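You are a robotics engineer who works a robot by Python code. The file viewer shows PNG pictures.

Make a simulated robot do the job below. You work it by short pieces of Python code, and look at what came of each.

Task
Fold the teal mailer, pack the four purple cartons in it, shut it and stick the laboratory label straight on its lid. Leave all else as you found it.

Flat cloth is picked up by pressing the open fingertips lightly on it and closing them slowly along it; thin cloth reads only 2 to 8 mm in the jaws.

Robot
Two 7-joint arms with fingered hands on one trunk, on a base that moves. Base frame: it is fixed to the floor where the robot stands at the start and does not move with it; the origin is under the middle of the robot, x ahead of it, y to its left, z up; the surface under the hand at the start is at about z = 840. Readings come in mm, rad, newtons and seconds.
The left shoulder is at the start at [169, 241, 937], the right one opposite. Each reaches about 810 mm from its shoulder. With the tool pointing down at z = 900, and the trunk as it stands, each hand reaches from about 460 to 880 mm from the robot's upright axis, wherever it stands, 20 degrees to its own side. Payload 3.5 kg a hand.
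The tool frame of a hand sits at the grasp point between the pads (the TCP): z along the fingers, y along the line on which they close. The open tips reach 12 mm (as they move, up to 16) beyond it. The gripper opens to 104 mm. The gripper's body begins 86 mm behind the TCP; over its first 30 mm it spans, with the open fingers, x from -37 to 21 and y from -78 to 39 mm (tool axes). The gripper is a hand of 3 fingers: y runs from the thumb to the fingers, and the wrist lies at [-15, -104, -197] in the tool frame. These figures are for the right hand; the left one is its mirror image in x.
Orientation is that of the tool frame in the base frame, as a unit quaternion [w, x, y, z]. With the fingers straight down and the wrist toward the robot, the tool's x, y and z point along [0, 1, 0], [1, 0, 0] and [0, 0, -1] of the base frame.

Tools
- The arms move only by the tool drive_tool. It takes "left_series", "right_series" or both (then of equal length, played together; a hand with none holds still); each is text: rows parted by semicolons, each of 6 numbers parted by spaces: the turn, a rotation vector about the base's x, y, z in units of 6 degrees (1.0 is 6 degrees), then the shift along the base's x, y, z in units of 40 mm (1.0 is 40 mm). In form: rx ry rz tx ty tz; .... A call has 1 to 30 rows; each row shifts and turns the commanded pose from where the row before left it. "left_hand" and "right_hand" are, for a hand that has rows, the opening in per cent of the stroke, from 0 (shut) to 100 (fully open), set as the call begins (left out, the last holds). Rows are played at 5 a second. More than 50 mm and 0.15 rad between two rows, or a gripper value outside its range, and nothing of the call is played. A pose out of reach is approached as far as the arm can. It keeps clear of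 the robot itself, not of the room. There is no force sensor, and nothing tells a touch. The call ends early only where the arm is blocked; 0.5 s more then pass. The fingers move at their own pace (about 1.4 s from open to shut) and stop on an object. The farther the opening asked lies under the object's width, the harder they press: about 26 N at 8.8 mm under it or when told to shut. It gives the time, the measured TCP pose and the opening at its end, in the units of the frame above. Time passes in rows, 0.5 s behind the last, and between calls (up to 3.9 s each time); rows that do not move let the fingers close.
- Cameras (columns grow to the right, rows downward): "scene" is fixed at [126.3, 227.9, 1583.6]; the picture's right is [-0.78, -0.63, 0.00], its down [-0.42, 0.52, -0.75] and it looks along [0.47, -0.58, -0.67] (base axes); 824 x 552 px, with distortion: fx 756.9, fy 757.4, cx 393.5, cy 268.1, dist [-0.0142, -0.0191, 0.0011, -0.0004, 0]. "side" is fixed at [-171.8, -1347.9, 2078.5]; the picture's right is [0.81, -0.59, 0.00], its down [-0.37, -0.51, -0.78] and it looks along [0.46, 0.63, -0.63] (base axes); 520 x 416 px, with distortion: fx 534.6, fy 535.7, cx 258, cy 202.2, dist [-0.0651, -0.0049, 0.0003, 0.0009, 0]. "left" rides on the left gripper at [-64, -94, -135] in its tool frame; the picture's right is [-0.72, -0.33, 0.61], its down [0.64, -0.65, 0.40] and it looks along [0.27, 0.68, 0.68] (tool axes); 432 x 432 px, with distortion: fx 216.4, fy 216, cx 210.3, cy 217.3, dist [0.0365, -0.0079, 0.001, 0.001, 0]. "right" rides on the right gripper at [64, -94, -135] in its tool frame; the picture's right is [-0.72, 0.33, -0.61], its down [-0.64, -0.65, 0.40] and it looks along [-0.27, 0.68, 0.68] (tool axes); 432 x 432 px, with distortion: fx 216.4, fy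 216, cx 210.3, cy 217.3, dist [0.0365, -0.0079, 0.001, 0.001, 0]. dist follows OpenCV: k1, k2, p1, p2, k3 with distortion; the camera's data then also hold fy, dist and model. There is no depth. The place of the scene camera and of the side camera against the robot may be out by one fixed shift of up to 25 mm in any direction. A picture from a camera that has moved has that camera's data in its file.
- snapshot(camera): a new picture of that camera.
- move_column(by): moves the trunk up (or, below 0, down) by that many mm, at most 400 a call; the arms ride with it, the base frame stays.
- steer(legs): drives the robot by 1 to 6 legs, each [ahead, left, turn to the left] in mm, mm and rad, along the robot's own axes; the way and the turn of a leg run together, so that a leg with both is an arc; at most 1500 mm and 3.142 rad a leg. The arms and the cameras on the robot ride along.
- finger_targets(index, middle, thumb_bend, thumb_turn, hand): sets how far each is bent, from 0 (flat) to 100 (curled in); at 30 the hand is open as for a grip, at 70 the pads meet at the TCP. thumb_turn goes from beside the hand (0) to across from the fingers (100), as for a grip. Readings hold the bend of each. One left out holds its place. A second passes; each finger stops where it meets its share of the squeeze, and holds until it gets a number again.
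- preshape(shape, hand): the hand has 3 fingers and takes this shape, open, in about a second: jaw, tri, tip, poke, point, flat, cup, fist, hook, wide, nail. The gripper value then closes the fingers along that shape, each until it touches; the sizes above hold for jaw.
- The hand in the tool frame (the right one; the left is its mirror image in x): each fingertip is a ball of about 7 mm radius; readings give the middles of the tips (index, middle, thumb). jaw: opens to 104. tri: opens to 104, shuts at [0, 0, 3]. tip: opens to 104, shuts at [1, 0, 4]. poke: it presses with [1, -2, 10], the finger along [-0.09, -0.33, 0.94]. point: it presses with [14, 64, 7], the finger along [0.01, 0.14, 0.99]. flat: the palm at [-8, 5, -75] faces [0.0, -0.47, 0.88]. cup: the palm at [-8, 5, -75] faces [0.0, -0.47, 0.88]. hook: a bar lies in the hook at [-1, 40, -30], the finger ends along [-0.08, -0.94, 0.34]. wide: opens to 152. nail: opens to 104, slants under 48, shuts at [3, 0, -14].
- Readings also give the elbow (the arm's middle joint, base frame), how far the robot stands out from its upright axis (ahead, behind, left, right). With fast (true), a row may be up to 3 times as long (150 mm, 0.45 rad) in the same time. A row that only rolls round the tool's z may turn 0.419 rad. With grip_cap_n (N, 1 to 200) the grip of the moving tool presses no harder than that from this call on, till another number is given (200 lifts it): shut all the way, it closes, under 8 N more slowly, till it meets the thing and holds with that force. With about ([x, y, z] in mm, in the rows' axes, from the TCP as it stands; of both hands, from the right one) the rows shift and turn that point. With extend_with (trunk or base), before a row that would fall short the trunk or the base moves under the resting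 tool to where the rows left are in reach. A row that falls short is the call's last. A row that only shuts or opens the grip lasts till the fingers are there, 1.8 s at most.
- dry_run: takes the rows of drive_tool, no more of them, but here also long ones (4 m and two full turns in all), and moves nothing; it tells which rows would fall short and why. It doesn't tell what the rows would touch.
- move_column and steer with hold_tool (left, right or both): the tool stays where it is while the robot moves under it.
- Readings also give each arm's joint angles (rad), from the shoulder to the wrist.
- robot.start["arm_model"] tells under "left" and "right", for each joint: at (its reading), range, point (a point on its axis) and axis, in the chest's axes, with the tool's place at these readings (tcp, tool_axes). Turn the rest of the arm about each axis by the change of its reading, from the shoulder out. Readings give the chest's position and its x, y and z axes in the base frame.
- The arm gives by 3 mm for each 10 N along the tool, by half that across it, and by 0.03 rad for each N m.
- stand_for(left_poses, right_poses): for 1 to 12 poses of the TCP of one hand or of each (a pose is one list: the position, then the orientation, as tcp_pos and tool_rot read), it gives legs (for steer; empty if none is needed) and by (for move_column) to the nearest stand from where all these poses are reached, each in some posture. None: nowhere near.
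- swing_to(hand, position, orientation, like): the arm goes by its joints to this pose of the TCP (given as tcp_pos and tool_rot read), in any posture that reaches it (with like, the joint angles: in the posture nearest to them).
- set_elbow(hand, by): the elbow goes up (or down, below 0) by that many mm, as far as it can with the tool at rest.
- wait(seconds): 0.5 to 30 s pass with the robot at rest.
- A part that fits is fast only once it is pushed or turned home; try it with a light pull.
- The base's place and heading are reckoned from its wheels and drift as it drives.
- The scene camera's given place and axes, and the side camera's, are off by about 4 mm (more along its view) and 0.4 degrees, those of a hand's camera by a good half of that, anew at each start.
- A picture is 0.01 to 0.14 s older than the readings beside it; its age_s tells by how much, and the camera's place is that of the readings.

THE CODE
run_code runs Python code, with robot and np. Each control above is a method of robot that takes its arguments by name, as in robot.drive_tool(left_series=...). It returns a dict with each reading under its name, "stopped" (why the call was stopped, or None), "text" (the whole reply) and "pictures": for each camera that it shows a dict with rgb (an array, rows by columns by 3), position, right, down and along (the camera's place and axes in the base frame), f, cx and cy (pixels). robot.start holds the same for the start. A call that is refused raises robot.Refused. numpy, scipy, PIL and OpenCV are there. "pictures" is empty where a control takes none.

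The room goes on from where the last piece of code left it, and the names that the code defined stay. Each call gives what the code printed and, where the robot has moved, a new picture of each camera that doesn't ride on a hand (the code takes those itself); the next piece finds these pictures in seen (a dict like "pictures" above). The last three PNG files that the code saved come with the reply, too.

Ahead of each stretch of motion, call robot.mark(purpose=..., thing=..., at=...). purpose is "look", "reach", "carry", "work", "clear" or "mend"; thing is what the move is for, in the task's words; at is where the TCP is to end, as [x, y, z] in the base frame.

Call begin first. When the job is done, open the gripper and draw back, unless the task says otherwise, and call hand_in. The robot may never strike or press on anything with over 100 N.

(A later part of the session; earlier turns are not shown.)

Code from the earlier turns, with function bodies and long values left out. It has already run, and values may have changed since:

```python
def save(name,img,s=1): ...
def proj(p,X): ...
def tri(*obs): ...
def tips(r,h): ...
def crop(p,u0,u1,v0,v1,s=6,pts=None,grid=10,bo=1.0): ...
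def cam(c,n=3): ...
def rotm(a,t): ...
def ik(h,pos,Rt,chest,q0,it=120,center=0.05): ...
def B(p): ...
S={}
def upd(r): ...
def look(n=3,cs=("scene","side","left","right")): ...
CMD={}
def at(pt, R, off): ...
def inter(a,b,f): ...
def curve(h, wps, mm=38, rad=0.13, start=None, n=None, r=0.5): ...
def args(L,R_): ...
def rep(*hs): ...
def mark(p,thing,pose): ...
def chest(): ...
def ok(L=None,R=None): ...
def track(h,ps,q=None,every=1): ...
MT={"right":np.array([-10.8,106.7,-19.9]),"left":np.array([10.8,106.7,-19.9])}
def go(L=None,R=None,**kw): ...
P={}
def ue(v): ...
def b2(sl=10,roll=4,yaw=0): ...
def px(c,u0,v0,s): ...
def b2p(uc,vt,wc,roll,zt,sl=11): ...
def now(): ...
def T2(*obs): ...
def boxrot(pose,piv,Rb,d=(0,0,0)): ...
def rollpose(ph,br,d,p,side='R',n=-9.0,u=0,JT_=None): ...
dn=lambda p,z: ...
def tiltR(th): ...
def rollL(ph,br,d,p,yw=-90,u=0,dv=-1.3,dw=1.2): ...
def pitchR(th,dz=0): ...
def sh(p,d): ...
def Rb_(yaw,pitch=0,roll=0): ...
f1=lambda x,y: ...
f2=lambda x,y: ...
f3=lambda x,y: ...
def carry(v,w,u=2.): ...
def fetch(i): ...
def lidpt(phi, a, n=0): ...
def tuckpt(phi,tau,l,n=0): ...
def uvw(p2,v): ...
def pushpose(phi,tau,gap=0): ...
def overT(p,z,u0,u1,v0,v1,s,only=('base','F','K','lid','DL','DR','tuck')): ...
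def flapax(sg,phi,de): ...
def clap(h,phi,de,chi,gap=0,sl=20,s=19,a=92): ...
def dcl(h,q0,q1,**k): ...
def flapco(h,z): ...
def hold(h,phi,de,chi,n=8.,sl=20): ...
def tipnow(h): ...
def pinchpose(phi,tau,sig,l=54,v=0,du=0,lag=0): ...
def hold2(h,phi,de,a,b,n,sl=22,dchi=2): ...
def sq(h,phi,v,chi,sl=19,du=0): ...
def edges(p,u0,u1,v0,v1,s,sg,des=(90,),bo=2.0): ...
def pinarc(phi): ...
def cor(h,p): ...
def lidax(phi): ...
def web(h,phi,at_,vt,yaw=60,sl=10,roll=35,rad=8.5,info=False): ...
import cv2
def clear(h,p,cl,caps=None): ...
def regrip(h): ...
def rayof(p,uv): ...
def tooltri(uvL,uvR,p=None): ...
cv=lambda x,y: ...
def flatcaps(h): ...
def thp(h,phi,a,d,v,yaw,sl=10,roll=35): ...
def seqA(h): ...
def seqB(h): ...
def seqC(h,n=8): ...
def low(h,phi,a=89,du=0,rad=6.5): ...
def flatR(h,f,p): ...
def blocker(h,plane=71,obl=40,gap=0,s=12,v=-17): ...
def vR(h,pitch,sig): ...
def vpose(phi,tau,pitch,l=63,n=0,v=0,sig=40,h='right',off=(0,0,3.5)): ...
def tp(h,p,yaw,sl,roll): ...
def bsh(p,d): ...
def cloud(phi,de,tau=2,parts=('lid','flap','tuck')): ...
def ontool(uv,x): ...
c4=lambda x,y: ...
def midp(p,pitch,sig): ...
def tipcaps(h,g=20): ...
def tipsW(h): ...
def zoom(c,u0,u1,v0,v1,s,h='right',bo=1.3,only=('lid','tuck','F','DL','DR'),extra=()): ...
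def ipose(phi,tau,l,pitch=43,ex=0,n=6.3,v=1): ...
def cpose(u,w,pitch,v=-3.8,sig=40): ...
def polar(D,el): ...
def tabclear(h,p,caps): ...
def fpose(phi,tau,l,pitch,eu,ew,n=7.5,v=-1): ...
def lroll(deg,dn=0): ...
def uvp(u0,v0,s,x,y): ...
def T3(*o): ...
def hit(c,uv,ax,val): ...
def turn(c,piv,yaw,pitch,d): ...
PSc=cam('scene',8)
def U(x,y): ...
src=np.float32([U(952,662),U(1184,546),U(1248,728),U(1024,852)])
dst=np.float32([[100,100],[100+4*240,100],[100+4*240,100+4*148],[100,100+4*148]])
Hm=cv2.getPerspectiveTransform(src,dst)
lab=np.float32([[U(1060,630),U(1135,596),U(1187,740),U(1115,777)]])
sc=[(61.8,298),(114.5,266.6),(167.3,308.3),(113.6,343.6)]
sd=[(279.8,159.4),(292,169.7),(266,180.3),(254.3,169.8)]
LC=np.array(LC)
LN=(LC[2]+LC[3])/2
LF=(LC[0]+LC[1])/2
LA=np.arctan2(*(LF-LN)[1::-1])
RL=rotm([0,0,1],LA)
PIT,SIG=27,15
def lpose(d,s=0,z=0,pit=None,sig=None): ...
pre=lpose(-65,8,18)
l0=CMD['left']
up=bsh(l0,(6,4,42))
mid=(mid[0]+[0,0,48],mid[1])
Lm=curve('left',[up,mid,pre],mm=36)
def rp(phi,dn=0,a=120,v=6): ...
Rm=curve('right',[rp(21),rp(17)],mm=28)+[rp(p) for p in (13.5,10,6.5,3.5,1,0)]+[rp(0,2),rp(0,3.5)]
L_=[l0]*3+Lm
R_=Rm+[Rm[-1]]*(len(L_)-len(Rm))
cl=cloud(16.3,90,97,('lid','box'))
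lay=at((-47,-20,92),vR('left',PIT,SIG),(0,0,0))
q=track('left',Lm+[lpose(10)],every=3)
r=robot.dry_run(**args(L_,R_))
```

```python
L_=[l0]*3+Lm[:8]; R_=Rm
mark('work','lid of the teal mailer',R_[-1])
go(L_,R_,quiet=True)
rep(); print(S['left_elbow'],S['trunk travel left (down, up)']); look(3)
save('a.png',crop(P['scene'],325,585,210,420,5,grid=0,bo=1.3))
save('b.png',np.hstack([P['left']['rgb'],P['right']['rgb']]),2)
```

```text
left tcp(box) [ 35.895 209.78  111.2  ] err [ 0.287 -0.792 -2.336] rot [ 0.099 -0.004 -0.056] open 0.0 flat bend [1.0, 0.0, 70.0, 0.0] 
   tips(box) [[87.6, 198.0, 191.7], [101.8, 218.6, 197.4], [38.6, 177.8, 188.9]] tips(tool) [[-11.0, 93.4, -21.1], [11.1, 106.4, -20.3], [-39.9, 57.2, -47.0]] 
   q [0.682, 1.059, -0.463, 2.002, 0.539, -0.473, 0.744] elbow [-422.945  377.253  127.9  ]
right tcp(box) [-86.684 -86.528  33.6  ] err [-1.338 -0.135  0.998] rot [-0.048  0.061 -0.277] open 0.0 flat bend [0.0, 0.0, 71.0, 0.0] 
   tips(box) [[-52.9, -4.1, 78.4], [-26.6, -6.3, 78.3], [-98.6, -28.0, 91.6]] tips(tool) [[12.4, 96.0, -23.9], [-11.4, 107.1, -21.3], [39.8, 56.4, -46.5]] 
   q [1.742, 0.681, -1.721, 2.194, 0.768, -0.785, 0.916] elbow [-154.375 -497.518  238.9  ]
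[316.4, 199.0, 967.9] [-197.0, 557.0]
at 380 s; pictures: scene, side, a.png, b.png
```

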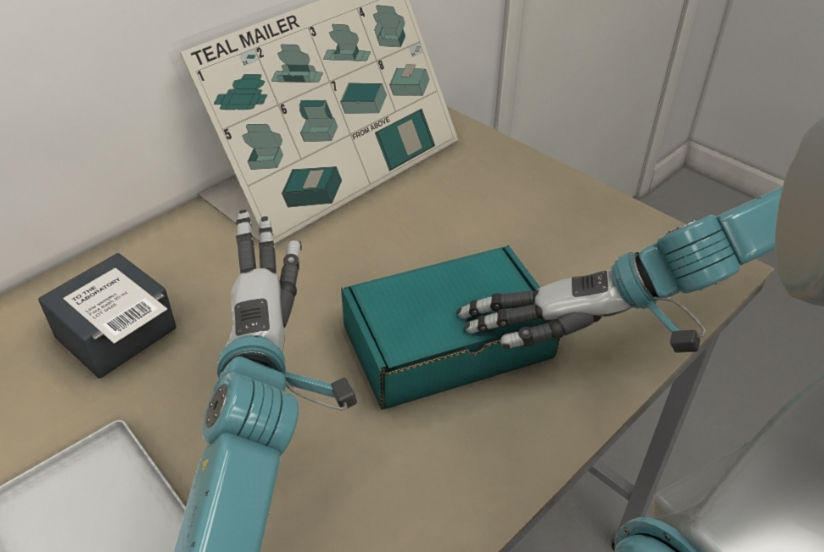

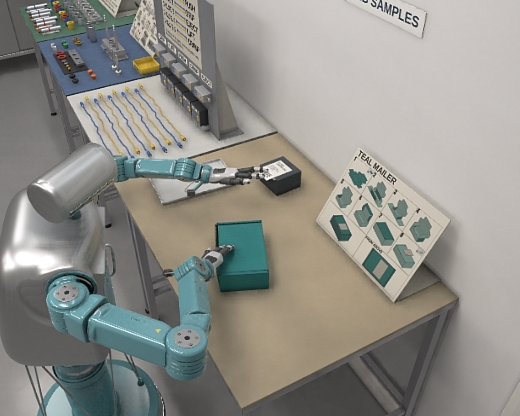

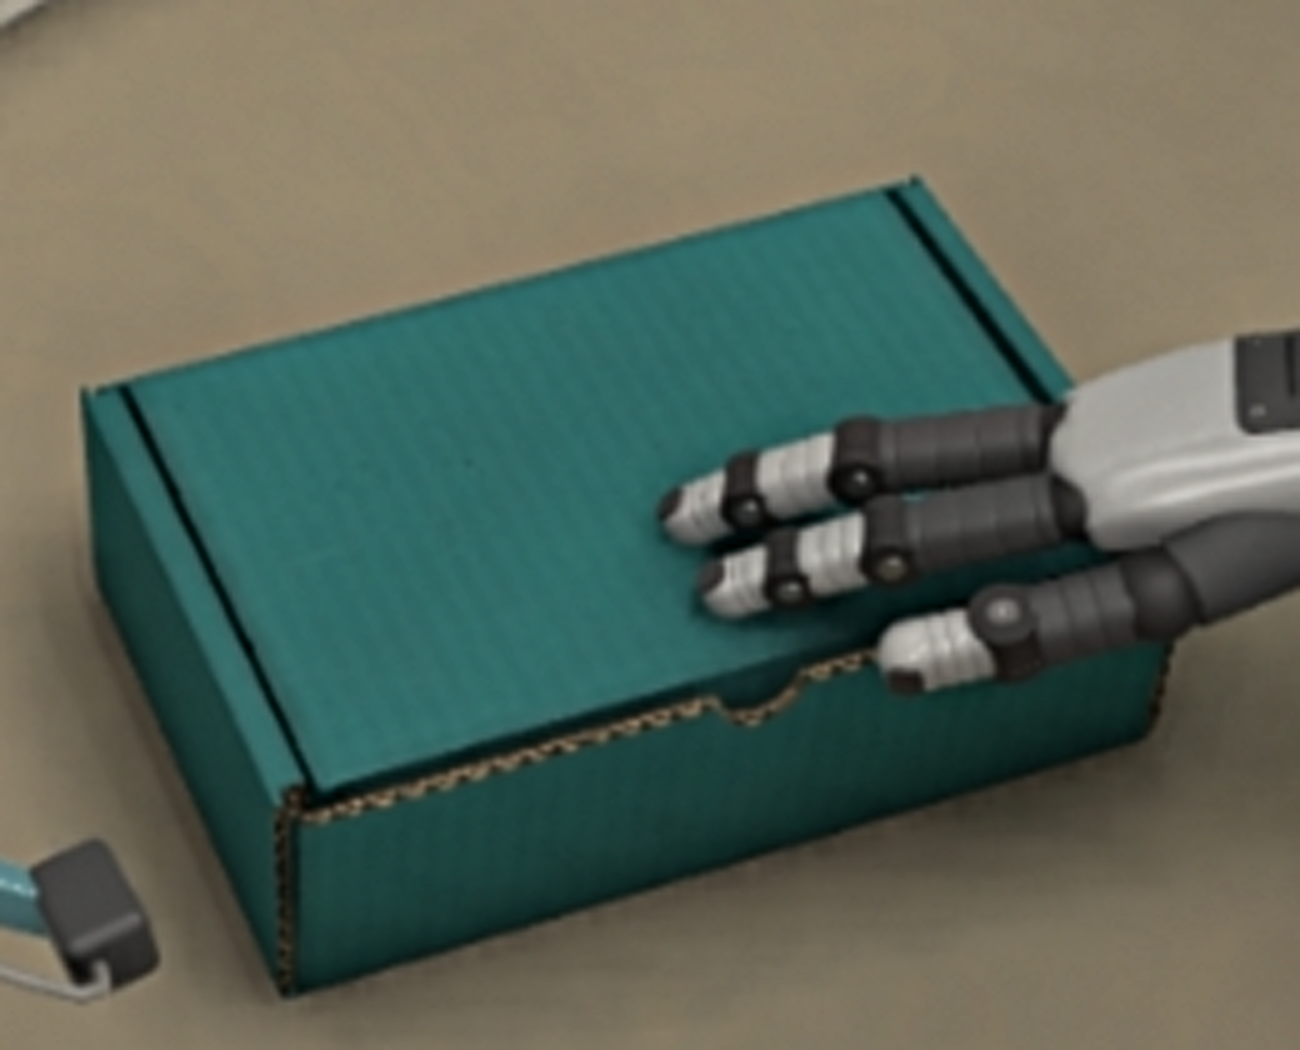

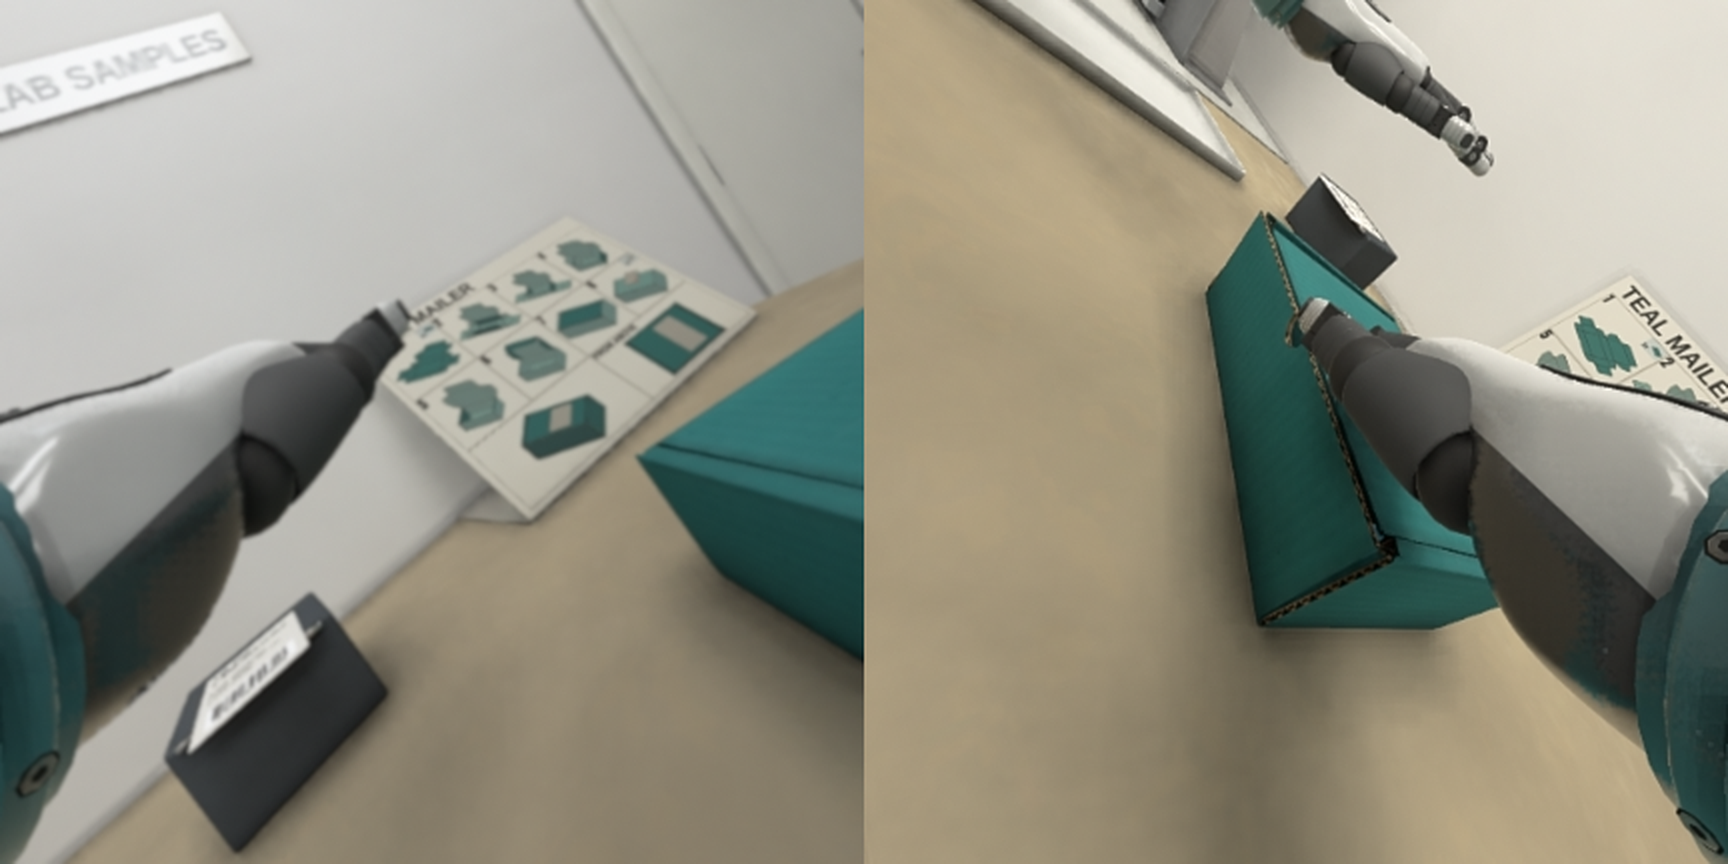

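```python
def trk(h,ps,dz=0,q=None,cen=.02,every=3):
    q=np.array(S[h+"_joint angles"] if q is None else q); ch=chest()
    if dz:
        for f in np.linspace(0,1,8)[1:]: q,*_=ik(h,*CMD[h],(ch[0]+[0,0,dz*f],ch[1]),q,it=30,center=cen)
    ch=(ch[0]+[0,0,dz],ch[1]); o=[]
    for i,p in enumerate(ps):
        q,ep,er,pts,mg=ik(h,p[0],p[1],ch,q,it=30,center=cen)
        X=pts[3]+(pts[5]-pts[3])*np.linspace(0,1,30)[:,None]
        d=np.hypot(np.maximum(290+.12*X[:,1]-X[:,0],0),np.maximum(X[:,2]-840,0)).min()
        if i%every==0 or i==len(ps)-1: print(' ',i,"%.0f %.2f mg%.2f"%(ep,er,mg),q.round(2),"el",pts[3].round(),"wr",pts[5].round(),'table %.0f'%d)
    return q
lay=at((-47,-20,92),vR('left',PIT,SIG),(0,0,0))
pa=curve('left',[lpose(-45,0,8),lpose(10)])+curve('left',[lpose(-20,0,70),bsh(lay,(0,0,70)),lay],start=lpose(10))
print(len(curve('left',[lpose(-45,0,8),lpose(10)])))
for dz in (0,80,130):
    print(dz); trk('left',pa,dz,every=2)
```

```text
6
0
  0 0 0.00 mg0.52 [ 0.55  0.99 -0.32  1.99  0.33 -0.46  0.82] el [304. 197. 942.] wr [ 481.  -12. 1000.] table 103
  2 0 0.00 mg0.60 [ 0.39  0.74 -0.1   1.91 -0.   -0.4   0.85] el [271. 163. 882.] wr [484.  -3. 956.] table 52
  4 0 0.00 mg0.83 [ 0.44  0.47  0.06  1.69 -0.26 -0.21  0.81] el [263.  95. 842.] wr [516.  -2. 912.] table 12
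  6 0 0.00 mg0.86 [ 0.53  0.52  0.01  1.65 -0.23 -0.26  0.83] el [288.  99. 858.] wr [535.  -4. 940.] table 22
  8 0 0.00 mg0.59 [ 0.46  0.56 -0.03  1.92 -0.18 -0.44  0.83] el [274. 117. 857.] wr [486. -26. 971.] table 28
  10 0 0.00 mg0.39 [ 0.4   0.54 -0.09  2.12 -0.18 -0.54  0.82] el [259. 114. 847.] wr [438. -55. 981.] table 31
  12 0 0.00 mg0.25 [ 0.37  0.49 -0.2   2.26 -0.22 -0.62  0.79] el [247. 102. 837.] wr [391. -87. 985.] table 34
  14 0 0.00 mg0.15 [ 0.36  0.41 -0.34  2.36 -0.29 -0.69  0.76] el [235.  80. 825.] wr [ 347. -119.  986.] table 40
  16 0 0.00 mg0.11 [ 0.35  0.32 -0.51  2.41 -0.4  -0.71  0.73] el [219.  55. 813.] wr [ 304. -153.  980.] table 50
  18 0 0.00 mg0.22 [ 0.2   0.26 -0.56  2.29 -0.6  -0.5   0.82] el [169.  55. 803.] wr [ 286. -169.  924.] table 54
80
  0 0 0.00 mg0.66 [ 0.4   0.83 -0.29  1.86  0.23 -0.29  0.73] el [276. 178. 978.] wr [ 481.  -12. 1000.] table 141
  2 0 0.00 mg0.77 [ 0.31  0.56 -0.05  1.74 -0.02 -0.17  0.68] el [239. 129. 925.] wr [484.  -3. 956.] table 92
  4 0 0.00 mg0.71 [ 0.41  0.31  0.15  1.47 -0.19  0.06  0.59] el [243.  59. 903.] wr [516.  -2. 912.] table 65
  6 0 0.00 mg0.75 [ 0.48  0.35  0.12  1.46 -0.18 -0.01  0.61] el [265.  62. 913.] wr [535.  -4. 940.] table 76
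  8 0 0.00 mg0.75 [ 0.36  0.36  0.07  1.76 -0.16 -0.17  0.63] el [235.  77. 904.] wr [486. -26. 971.] table 78
  10 0 0.00 mg0.55 [ 0.27  0.33 -0.01  1.96 -0.18 -0.25  0.62] el [207.  78. 895.] wr [438. -55. 981.] table 82
  12 0 0.00 mg0.41 [ 0.2   0.28 -0.11  2.11 -0.23 -0.3   0.61] el [182.  71. 888.] wr [391. -87. 985.] table 90
  14 0 0.00 mg0.31 [ 0.14  0.23 -0.24  2.2  -0.31 -0.33  0.6 ] el [159.  60. 882.] wr [ 347. -119.  986.] table 99
  16 0 0.00 mg0.28 [ 0.1   0.16 -0.38  2.23 -0.41 -0.33  0.59] el [134.  44. 879.] wr [ 304. -153.  980.] table 109
  18 0 0.00 mg0.44 [-0.01  0.06 -0.38  2.07 -0.55 -0.09  0.62] el [ 92.  29. 879.] wr [ 286. -169.  924.] table 79
130
  0 0 0.00 mg0.78 [ 0.35  0.74 -0.29  1.74  0.19 -0.17  0.67] el [ 262.  163. 1006.] wr [ 481.  -12. 1000.] table 160
  2 0 0.00 mg0.87 [ 0.29  0.47 -0.04  1.59 -0.   -0.02  0.58] el [228. 110. 962.] wr [484.  -3. 956.] table 116
  4 0 0.00 mg0.67 [ 0.43  0.27  0.16  1.28 -0.1   0.23  0.45] el [243.  46. 951.] wr [516.  -2. 912.] table 72
  6 0 0.00 mg0.70 [ 0.49  0.3   0.14  1.29 -0.08  0.17  0.46] el [261.  48. 959.] wr [535.  -4. 940.] table 100
  8 0 0.00 mg0.68 [ 0.34  0.28  0.1   1.63 -0.07 -0.01  0.47] el [221.  60. 945.] wr [486. -26. 971.] table 112
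  10 0 0.00 mg0.64 [ 0.23  0.24  0.03  1.83 -0.09 -0.08  0.46] el [186.  59. 936.] wr [438. -55. 981.] table 113
  12 0 0.00 mg0.54 [ 0.14  0.19 -0.07  1.97 -0.13 -0.11  0.44] el [156.  54. 931.] wr [391. -87. 985.] table 119
  14 0 0.00 mg0.45 [ 0.07  0.14 -0.18  2.06 -0.2  -0.13  0.42] el [128.  45. 929.] wr [ 347. -119.  986.] table 125
  16 0 0.00 mg0.43 [ 0.01  0.07 -0.31  2.09 -0.27 -0.1   0.39] el [101.  32. 929.] wr [ 304. -153.  980.] table 129
  18 0 0.00 mg0.40 [-0.04  0.   -0.32  1.9  -0.3   0.11  0.34] el [ 78.  18. 931.] wr [ 286. -169.  924.] table 84
at 380 s; pictures: none, as the robot has not moved
```

```python
mark('reach','laboratory label',lpose(10))
upd(robot.move_column(by=110,hold_tool='both'))
upd(robot.preshape(shape='jaw',hand='left'))
rep(); print(S['left_elbow'],S['right_elbow'],S['chest position'])
pre=lpose(-30,0,1.5)
Lm=curve('left',[lpose(-62,-8,12),pre],mm=32)
trk('left',Lm+[lpose(10)],every=2)
```

```text
left tcp(box) [ 35.209 209.953 111.3  ] err [-0.398 -0.619 -2.236] rot [ 0.187 -0.063 -0.015] open 97.7 jaw bend [29.0, 29.0, 32.0, 93.0] 
   tips(box) [[79.0, 200.0, 152.6], [84.2, 216.2, 149.4], [-2.0, 205.1, 72.2]] tips(tool) [[-6.0, 60.7, 1.5], [11.1, 61.3, 3.7], [-7.4, -53.5, 4.5]] 
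   q [0.539, 0.862, -0.569, 1.679, 0.431, -0.218, 0.63] elbow [-439.286  342.213  190.7  ]
right tcp(box) [-86.206 -88.107  32.8  ] err [-0.861 -1.714  0.198] rot [-0.175  0.06  -0.225] open 0.0 flat bend [0.0, 1.0, 71.0, 0.0] 
   tips(box) [[-51.3, -6.9, 77.9], [-27.1, -8.3, 76.4], [-98.1, -29.5, 90.6]] tips(tool) [[10.7, 95.5, -24.5], [-10.9, 105.9, -20.6], [39.8, 56.4, -46.5]] 
   q [1.429, 0.6, -1.82, 1.901, 0.539, -0.567, 0.906] elbow [-190.565 -481.398  292.   ]
[284.4, 177.3, 1030.7] [75.5, -657.3, 1132.0] [-17.9, -192.4, 1210.7]
  0 0 0.00 mg0.85 [ 0.41  0.75 -0.38  1.66  0.28 -0.21  0.63] el [261. 164. 998.] wr [ 478.  -14. 1002.] table 159
  2 0 0.00 mg0.89 [ 0.3   0.49 -0.1   1.58  0.05 -0.1   0.55] el [223. 117. 950.] wr [473.  -7. 961.] table 114
  4 0 0.00 mg0.66 [ 0.34  0.26  0.13  1.37 -0.1   0.12  0.44] el [214.  56. 931.] wr [487.  -6. 919.] table 79
  6 0 0.00 mg0.69 [ 0.61  0.29  0.09  0.92 -0.09  0.32  0.42] el [281.  36. 968.] wr [551.  -4. 906.] table 66
at 383 s; pictures: scene, side
```

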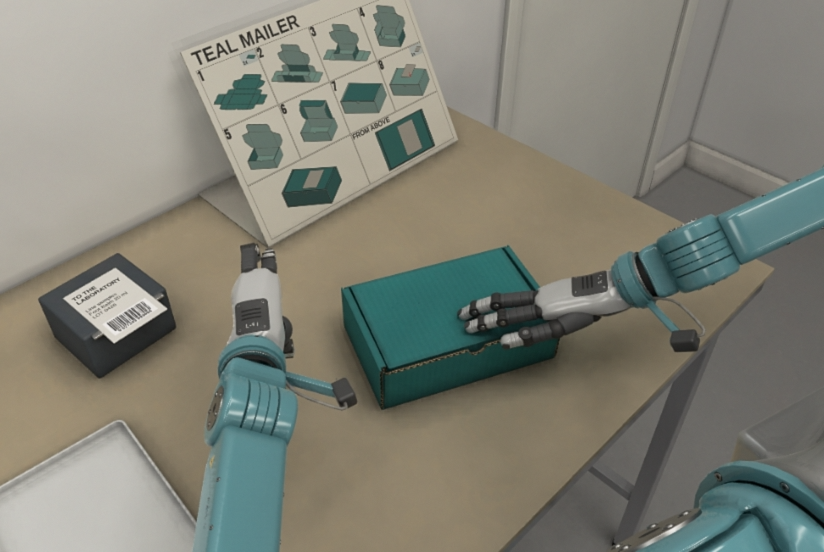

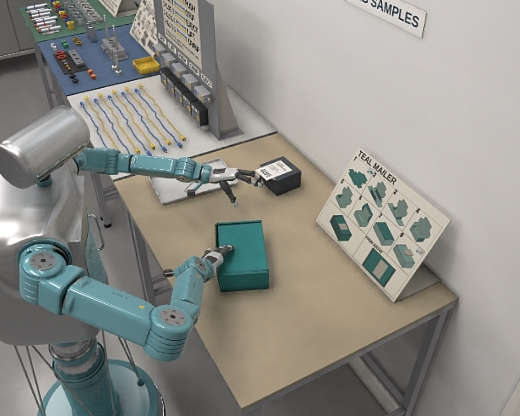

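```python
Rw=tp('right',(20,88,112),60,25,0)
Rm=curve('right',[tp('right',(-48,8,104),60,25,0),Rw],mm=24,n=len(Lm))
mark('reach','laboratory label',lpose(10))
go(Lm,Rm,lh=26,quiet=True)
rep(); look(4)
print(S['left_tcp_pos'],CMD['left'][0],S['left_elbow'])
save('a.png',crop(P['scene'],325,585,210,420,5,grid=0,bo=1.3))
save('b.png',np.hstack([P['left']['rgb'],P['right']['rgb']]),2)
save('c.png',crop(P['scene'],40,260,245,420,6,grid=0,bo=1.2))
```

```text
left tcp(box) [ 67.316 348.069  75.2  ] err [ 0.437  1.172 -0.226] rot [-0.101  0.304 -0.176] open 29.3 jaw bend [62.0, 60.0, 58.0, 100.0] 
   tips(box) [[79.7, 347.4, 91.0], [76.6, 364.2, 91.1], [60.7, 343.5, 55.7]] tips(tool) [[-5.5, 18.9, 3.8], [11.4, 21.3, 3.9], [-0.5, -21.0, 2.1]] 
   q [0.435, 0.269, 0.127, 1.187, -0.066, 0.223, 0.405] elbow [-414.02   207.504  103.1  ]
right tcp(box) [ -16.336 -169.375   66.3  ] err [-0.815 -0.981 -0.825] rot [-0.175  0.06  -0.225] open 96.0 flat bend [0.0, 1.0, 71.0, 0.0] 
   tips(box) [[18.2, -87.8, 112.3], [41.4, -89.8, 103.3], [-28.3, -110.7, 124.1]] tips(tool) [[11.2, 95.9, -25.4], [-9.8, 103.6, -14.4], [39.8, 56.4, -46.5]] 
   q [1.768, 0.714, -2.136, 1.768, 1.049, -0.213, 0.548] elbow [-197.744 -514.227  375.8  ]
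[722.3, -77.5, 915.2] [721.324 -78.282 915.426] [237.0, 48.7, 943.1]
at 385 s; pictures: scene, side, a.png, b.png, c.png
```

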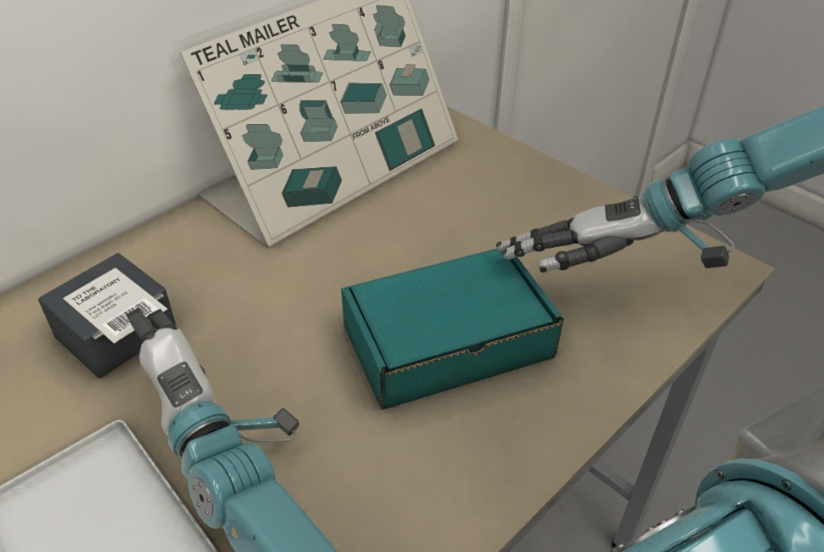

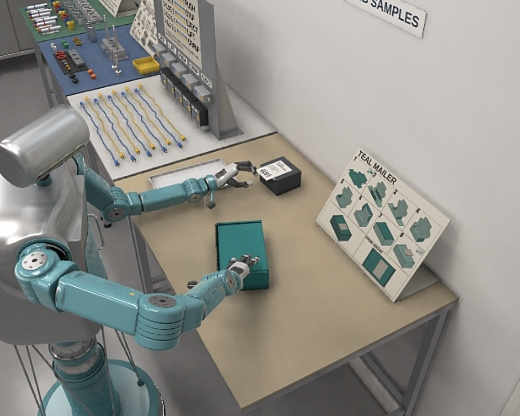

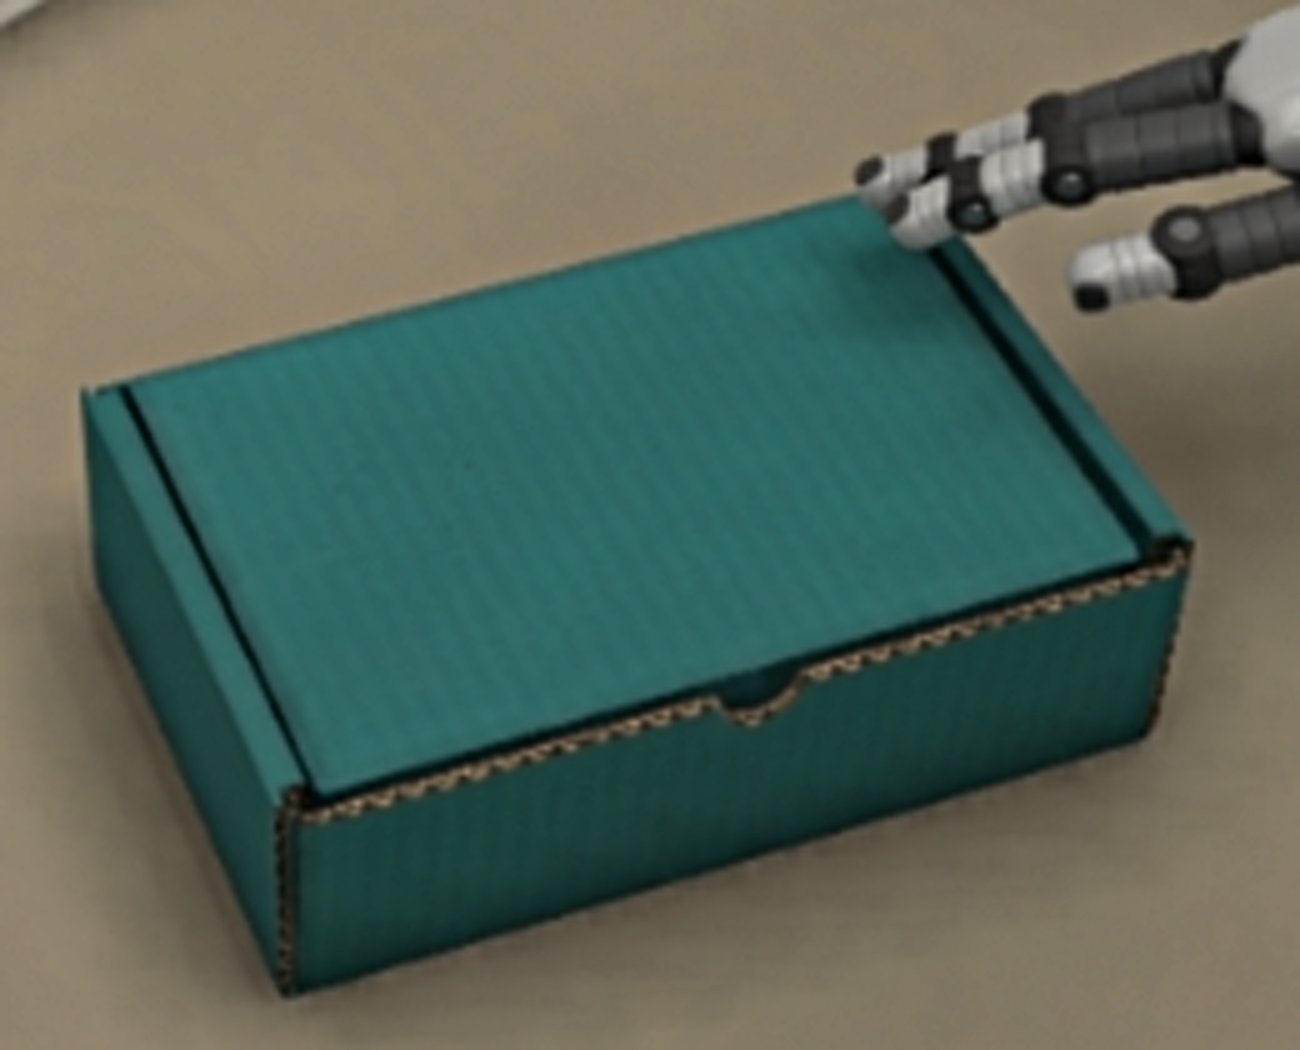

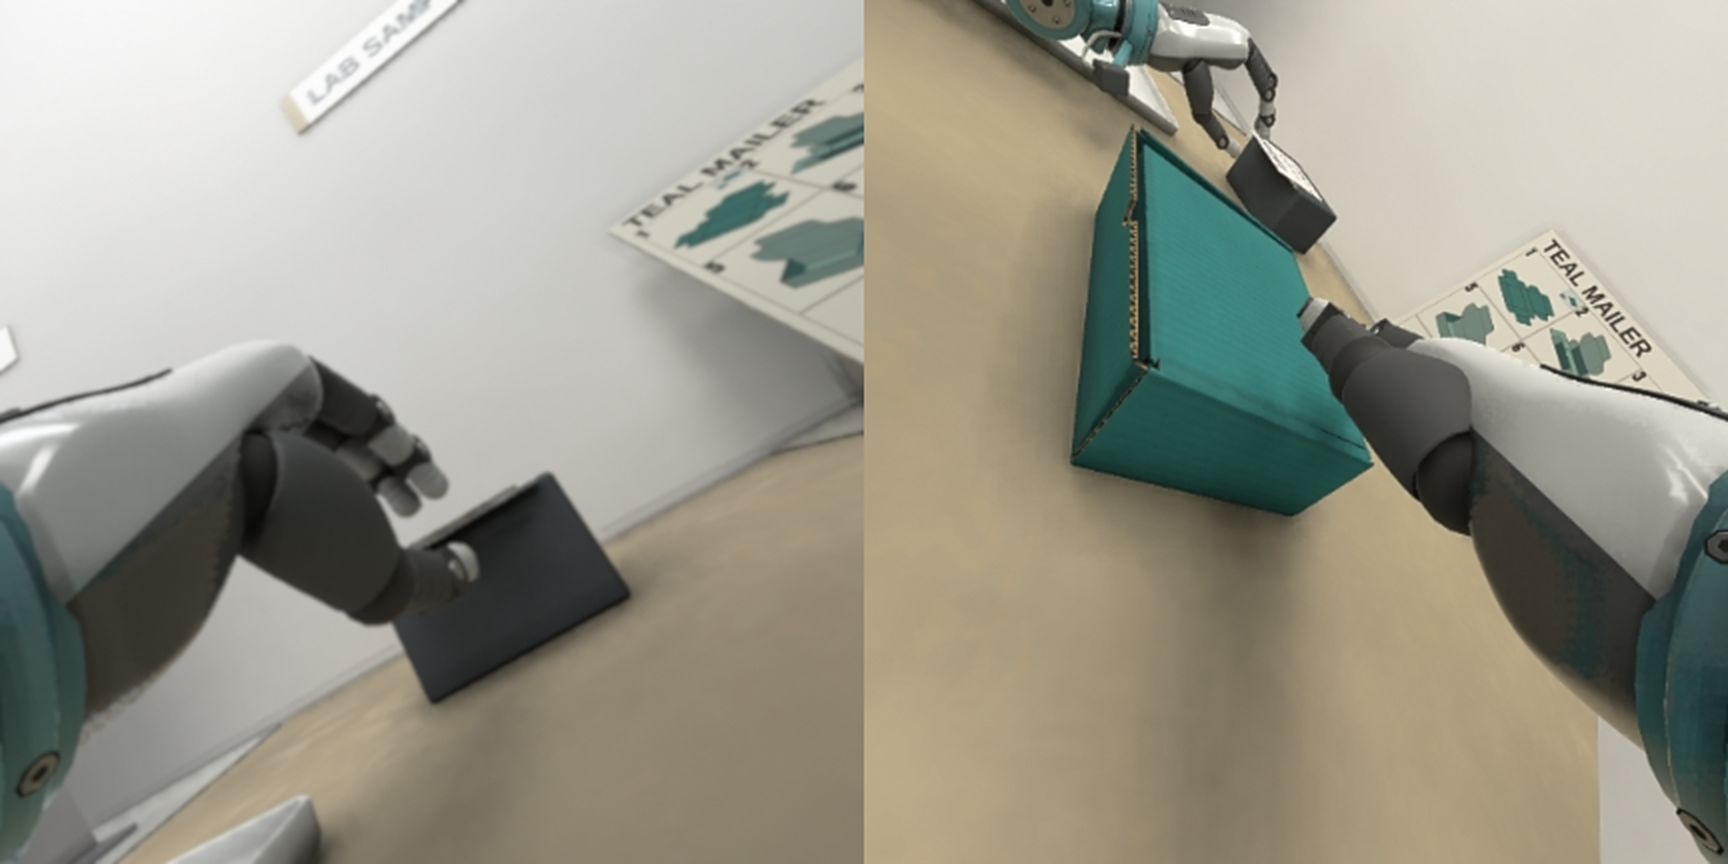

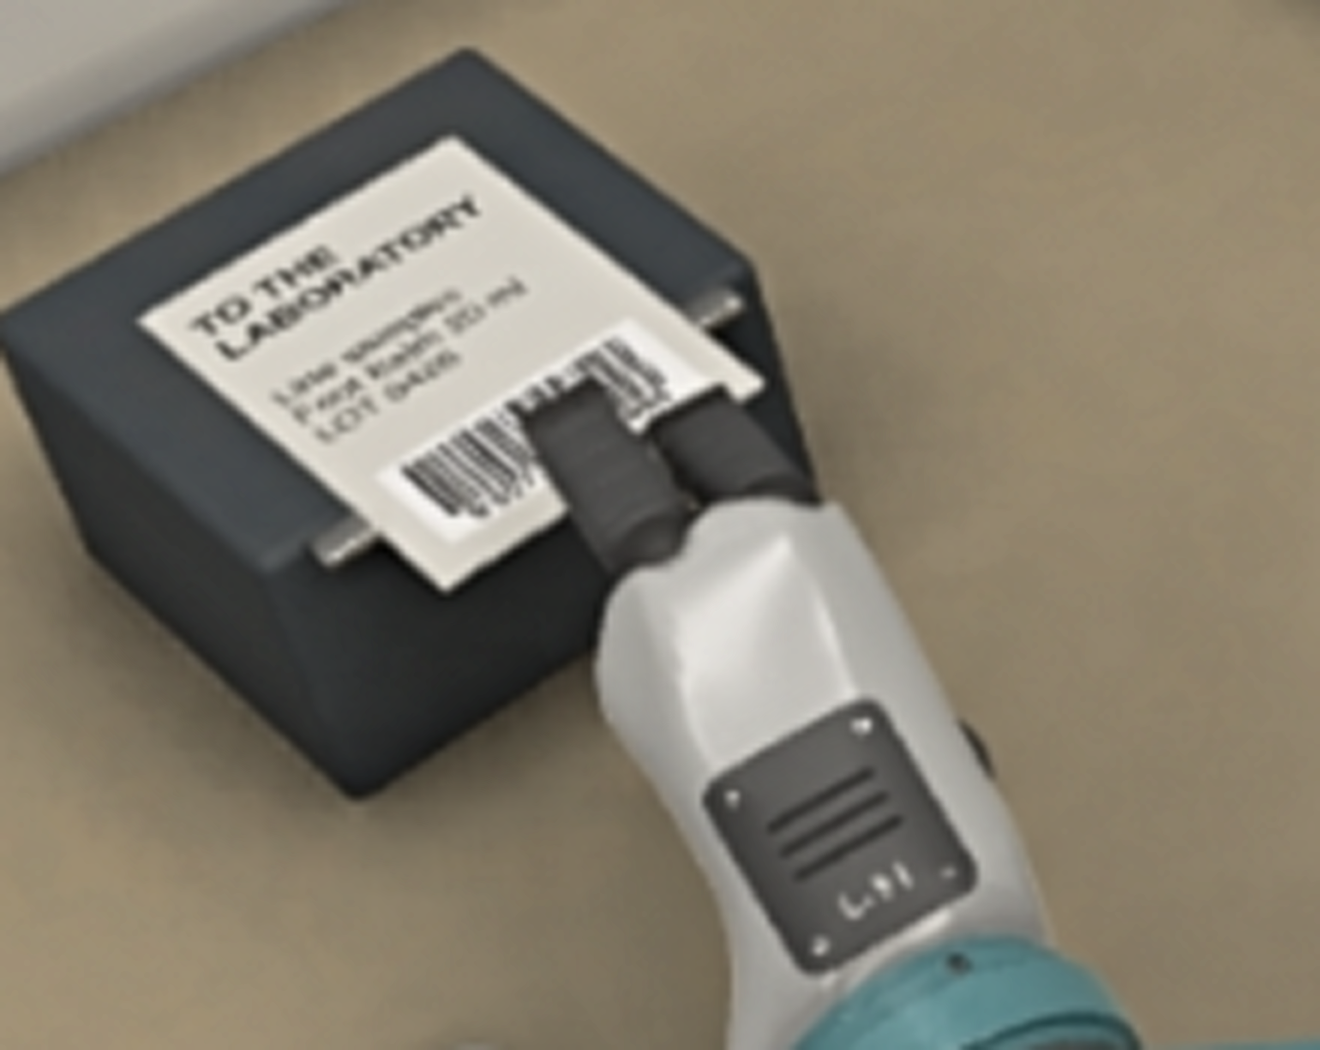

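```python
im=crop(P['left'],170,330,200,360,8,grid=0,bo=1.3,pts=list(LC)+[[783.8,-140.4,840],[789.5,-24,840],[780.6,-138.7,914.7]])
save('a.png',im)
print(proj(P['left'],LC), P['left']['position'])
im=crop(P['right'],160,250,40,135,12,grid=0,bo=1.3,pts=list(LC)); save('b.png',im)
```

```text
[[210.374 274.016]
 [256.616 248.138]
 [256.815 241.832]
 [186.95  282.413]] [542.399 -98.226 897.694]
at 385 s; pictures: a.png, b.png
```

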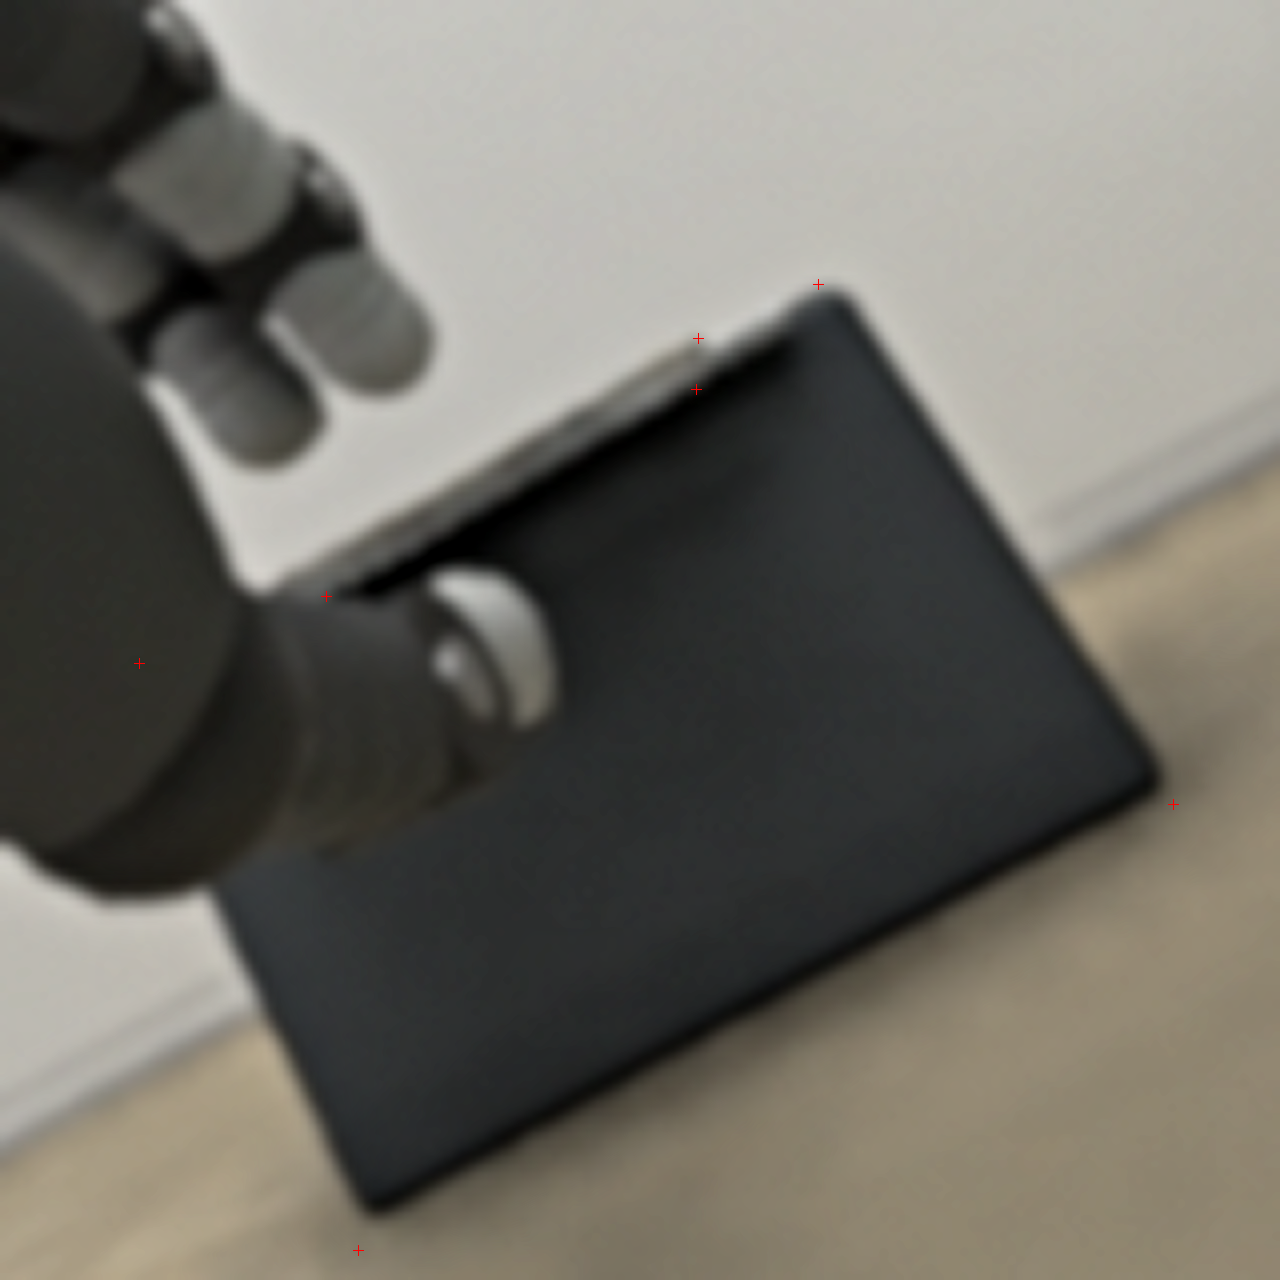

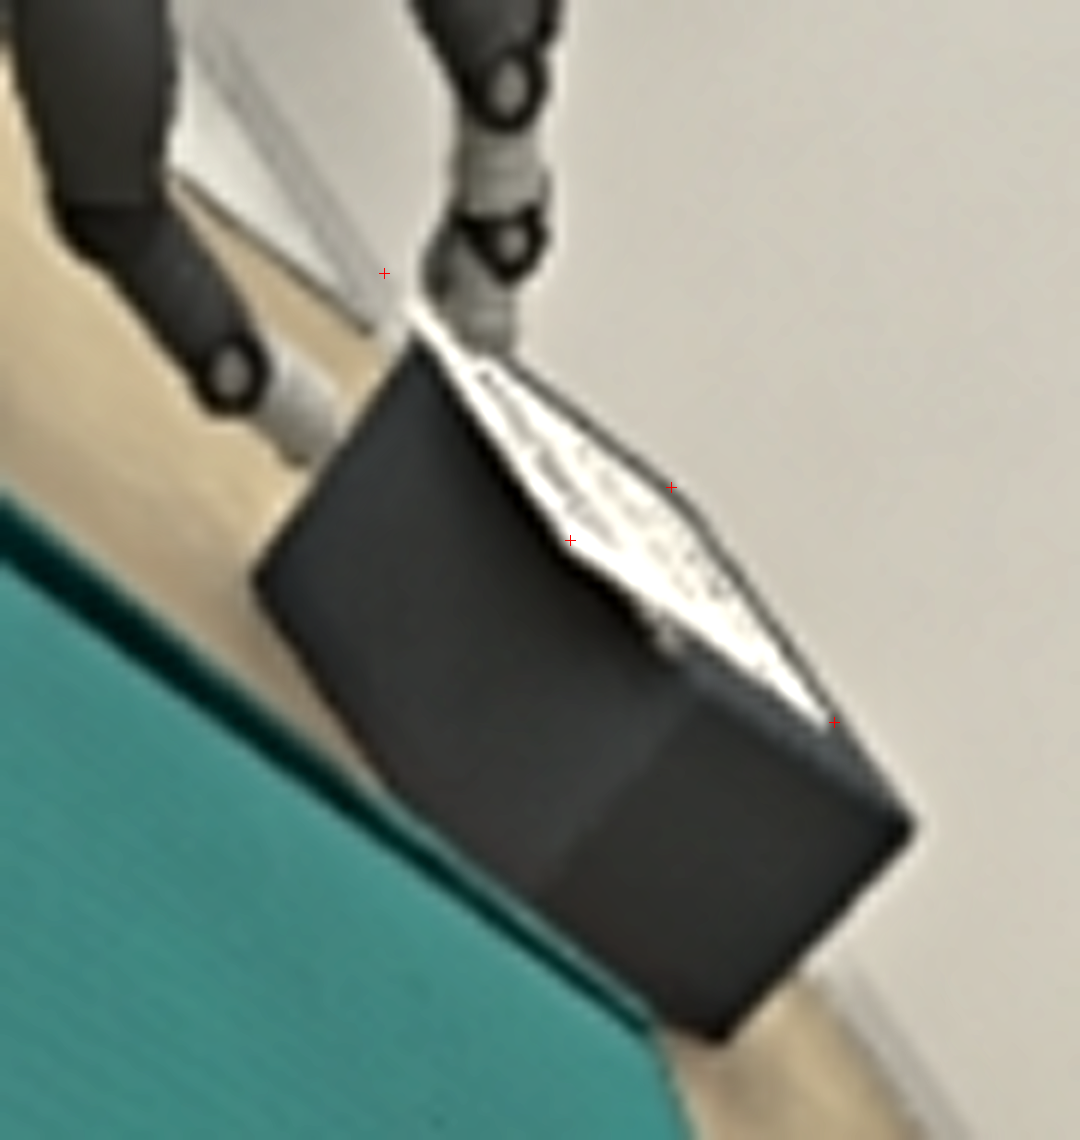

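```python
G=cor('left',lpose(11,-1,1.3))
Lm=[inter(CMD['left'],G,f) for f in (.4,.75,.93,1)]
mark('reach','laboratory label',G)
go(Lm,None,quiet=True)
go([G],None,lh=0,grip_cap_n=8,quiet=True)
rep('left'); look(4)
print((np.array(tips(S,'left'))-LN)@RL)
save('b.png',np.hstack([crop(P['left'],150,350,180,360,5,grid=0,bo=1.3),crop(P['right'],160,250,40,130,10,grid=0,bo=1.3)]))
save('c.png',crop(P['scene'],30,250,235,410,6,grid=0,bo=1.2))
```

```text
left tcp(box) [103.07  364.654  74.4  ] err [ 0.292 -0.949 -0.826] rot [0.024 0.129 0.05 ] open 4.2 jaw bend [69.0, 68.0, 72.0, 100.0] 
   tips(box) [[111.0, 360.4, 80.6], [107.2, 377.9, 81.4], [102.6, 363.7, 67.1]] tips(tool) [[-6.8, 7.8, 3.5], [10.9, 10.7, 2.9], [0.1, -6.9, 2.6]] 
   q [0.618, 0.293, 0.086, 0.902, -0.07, 0.332, 0.41] elbow [-367.228  220.433  128.6  ]
[[15.297 -8.726  6.669]
 [20.165  8.529  7.452]
 [ 9.41  -1.814 -6.825]]
at 388 s; pictures: scene, side, b.png, c.png
```

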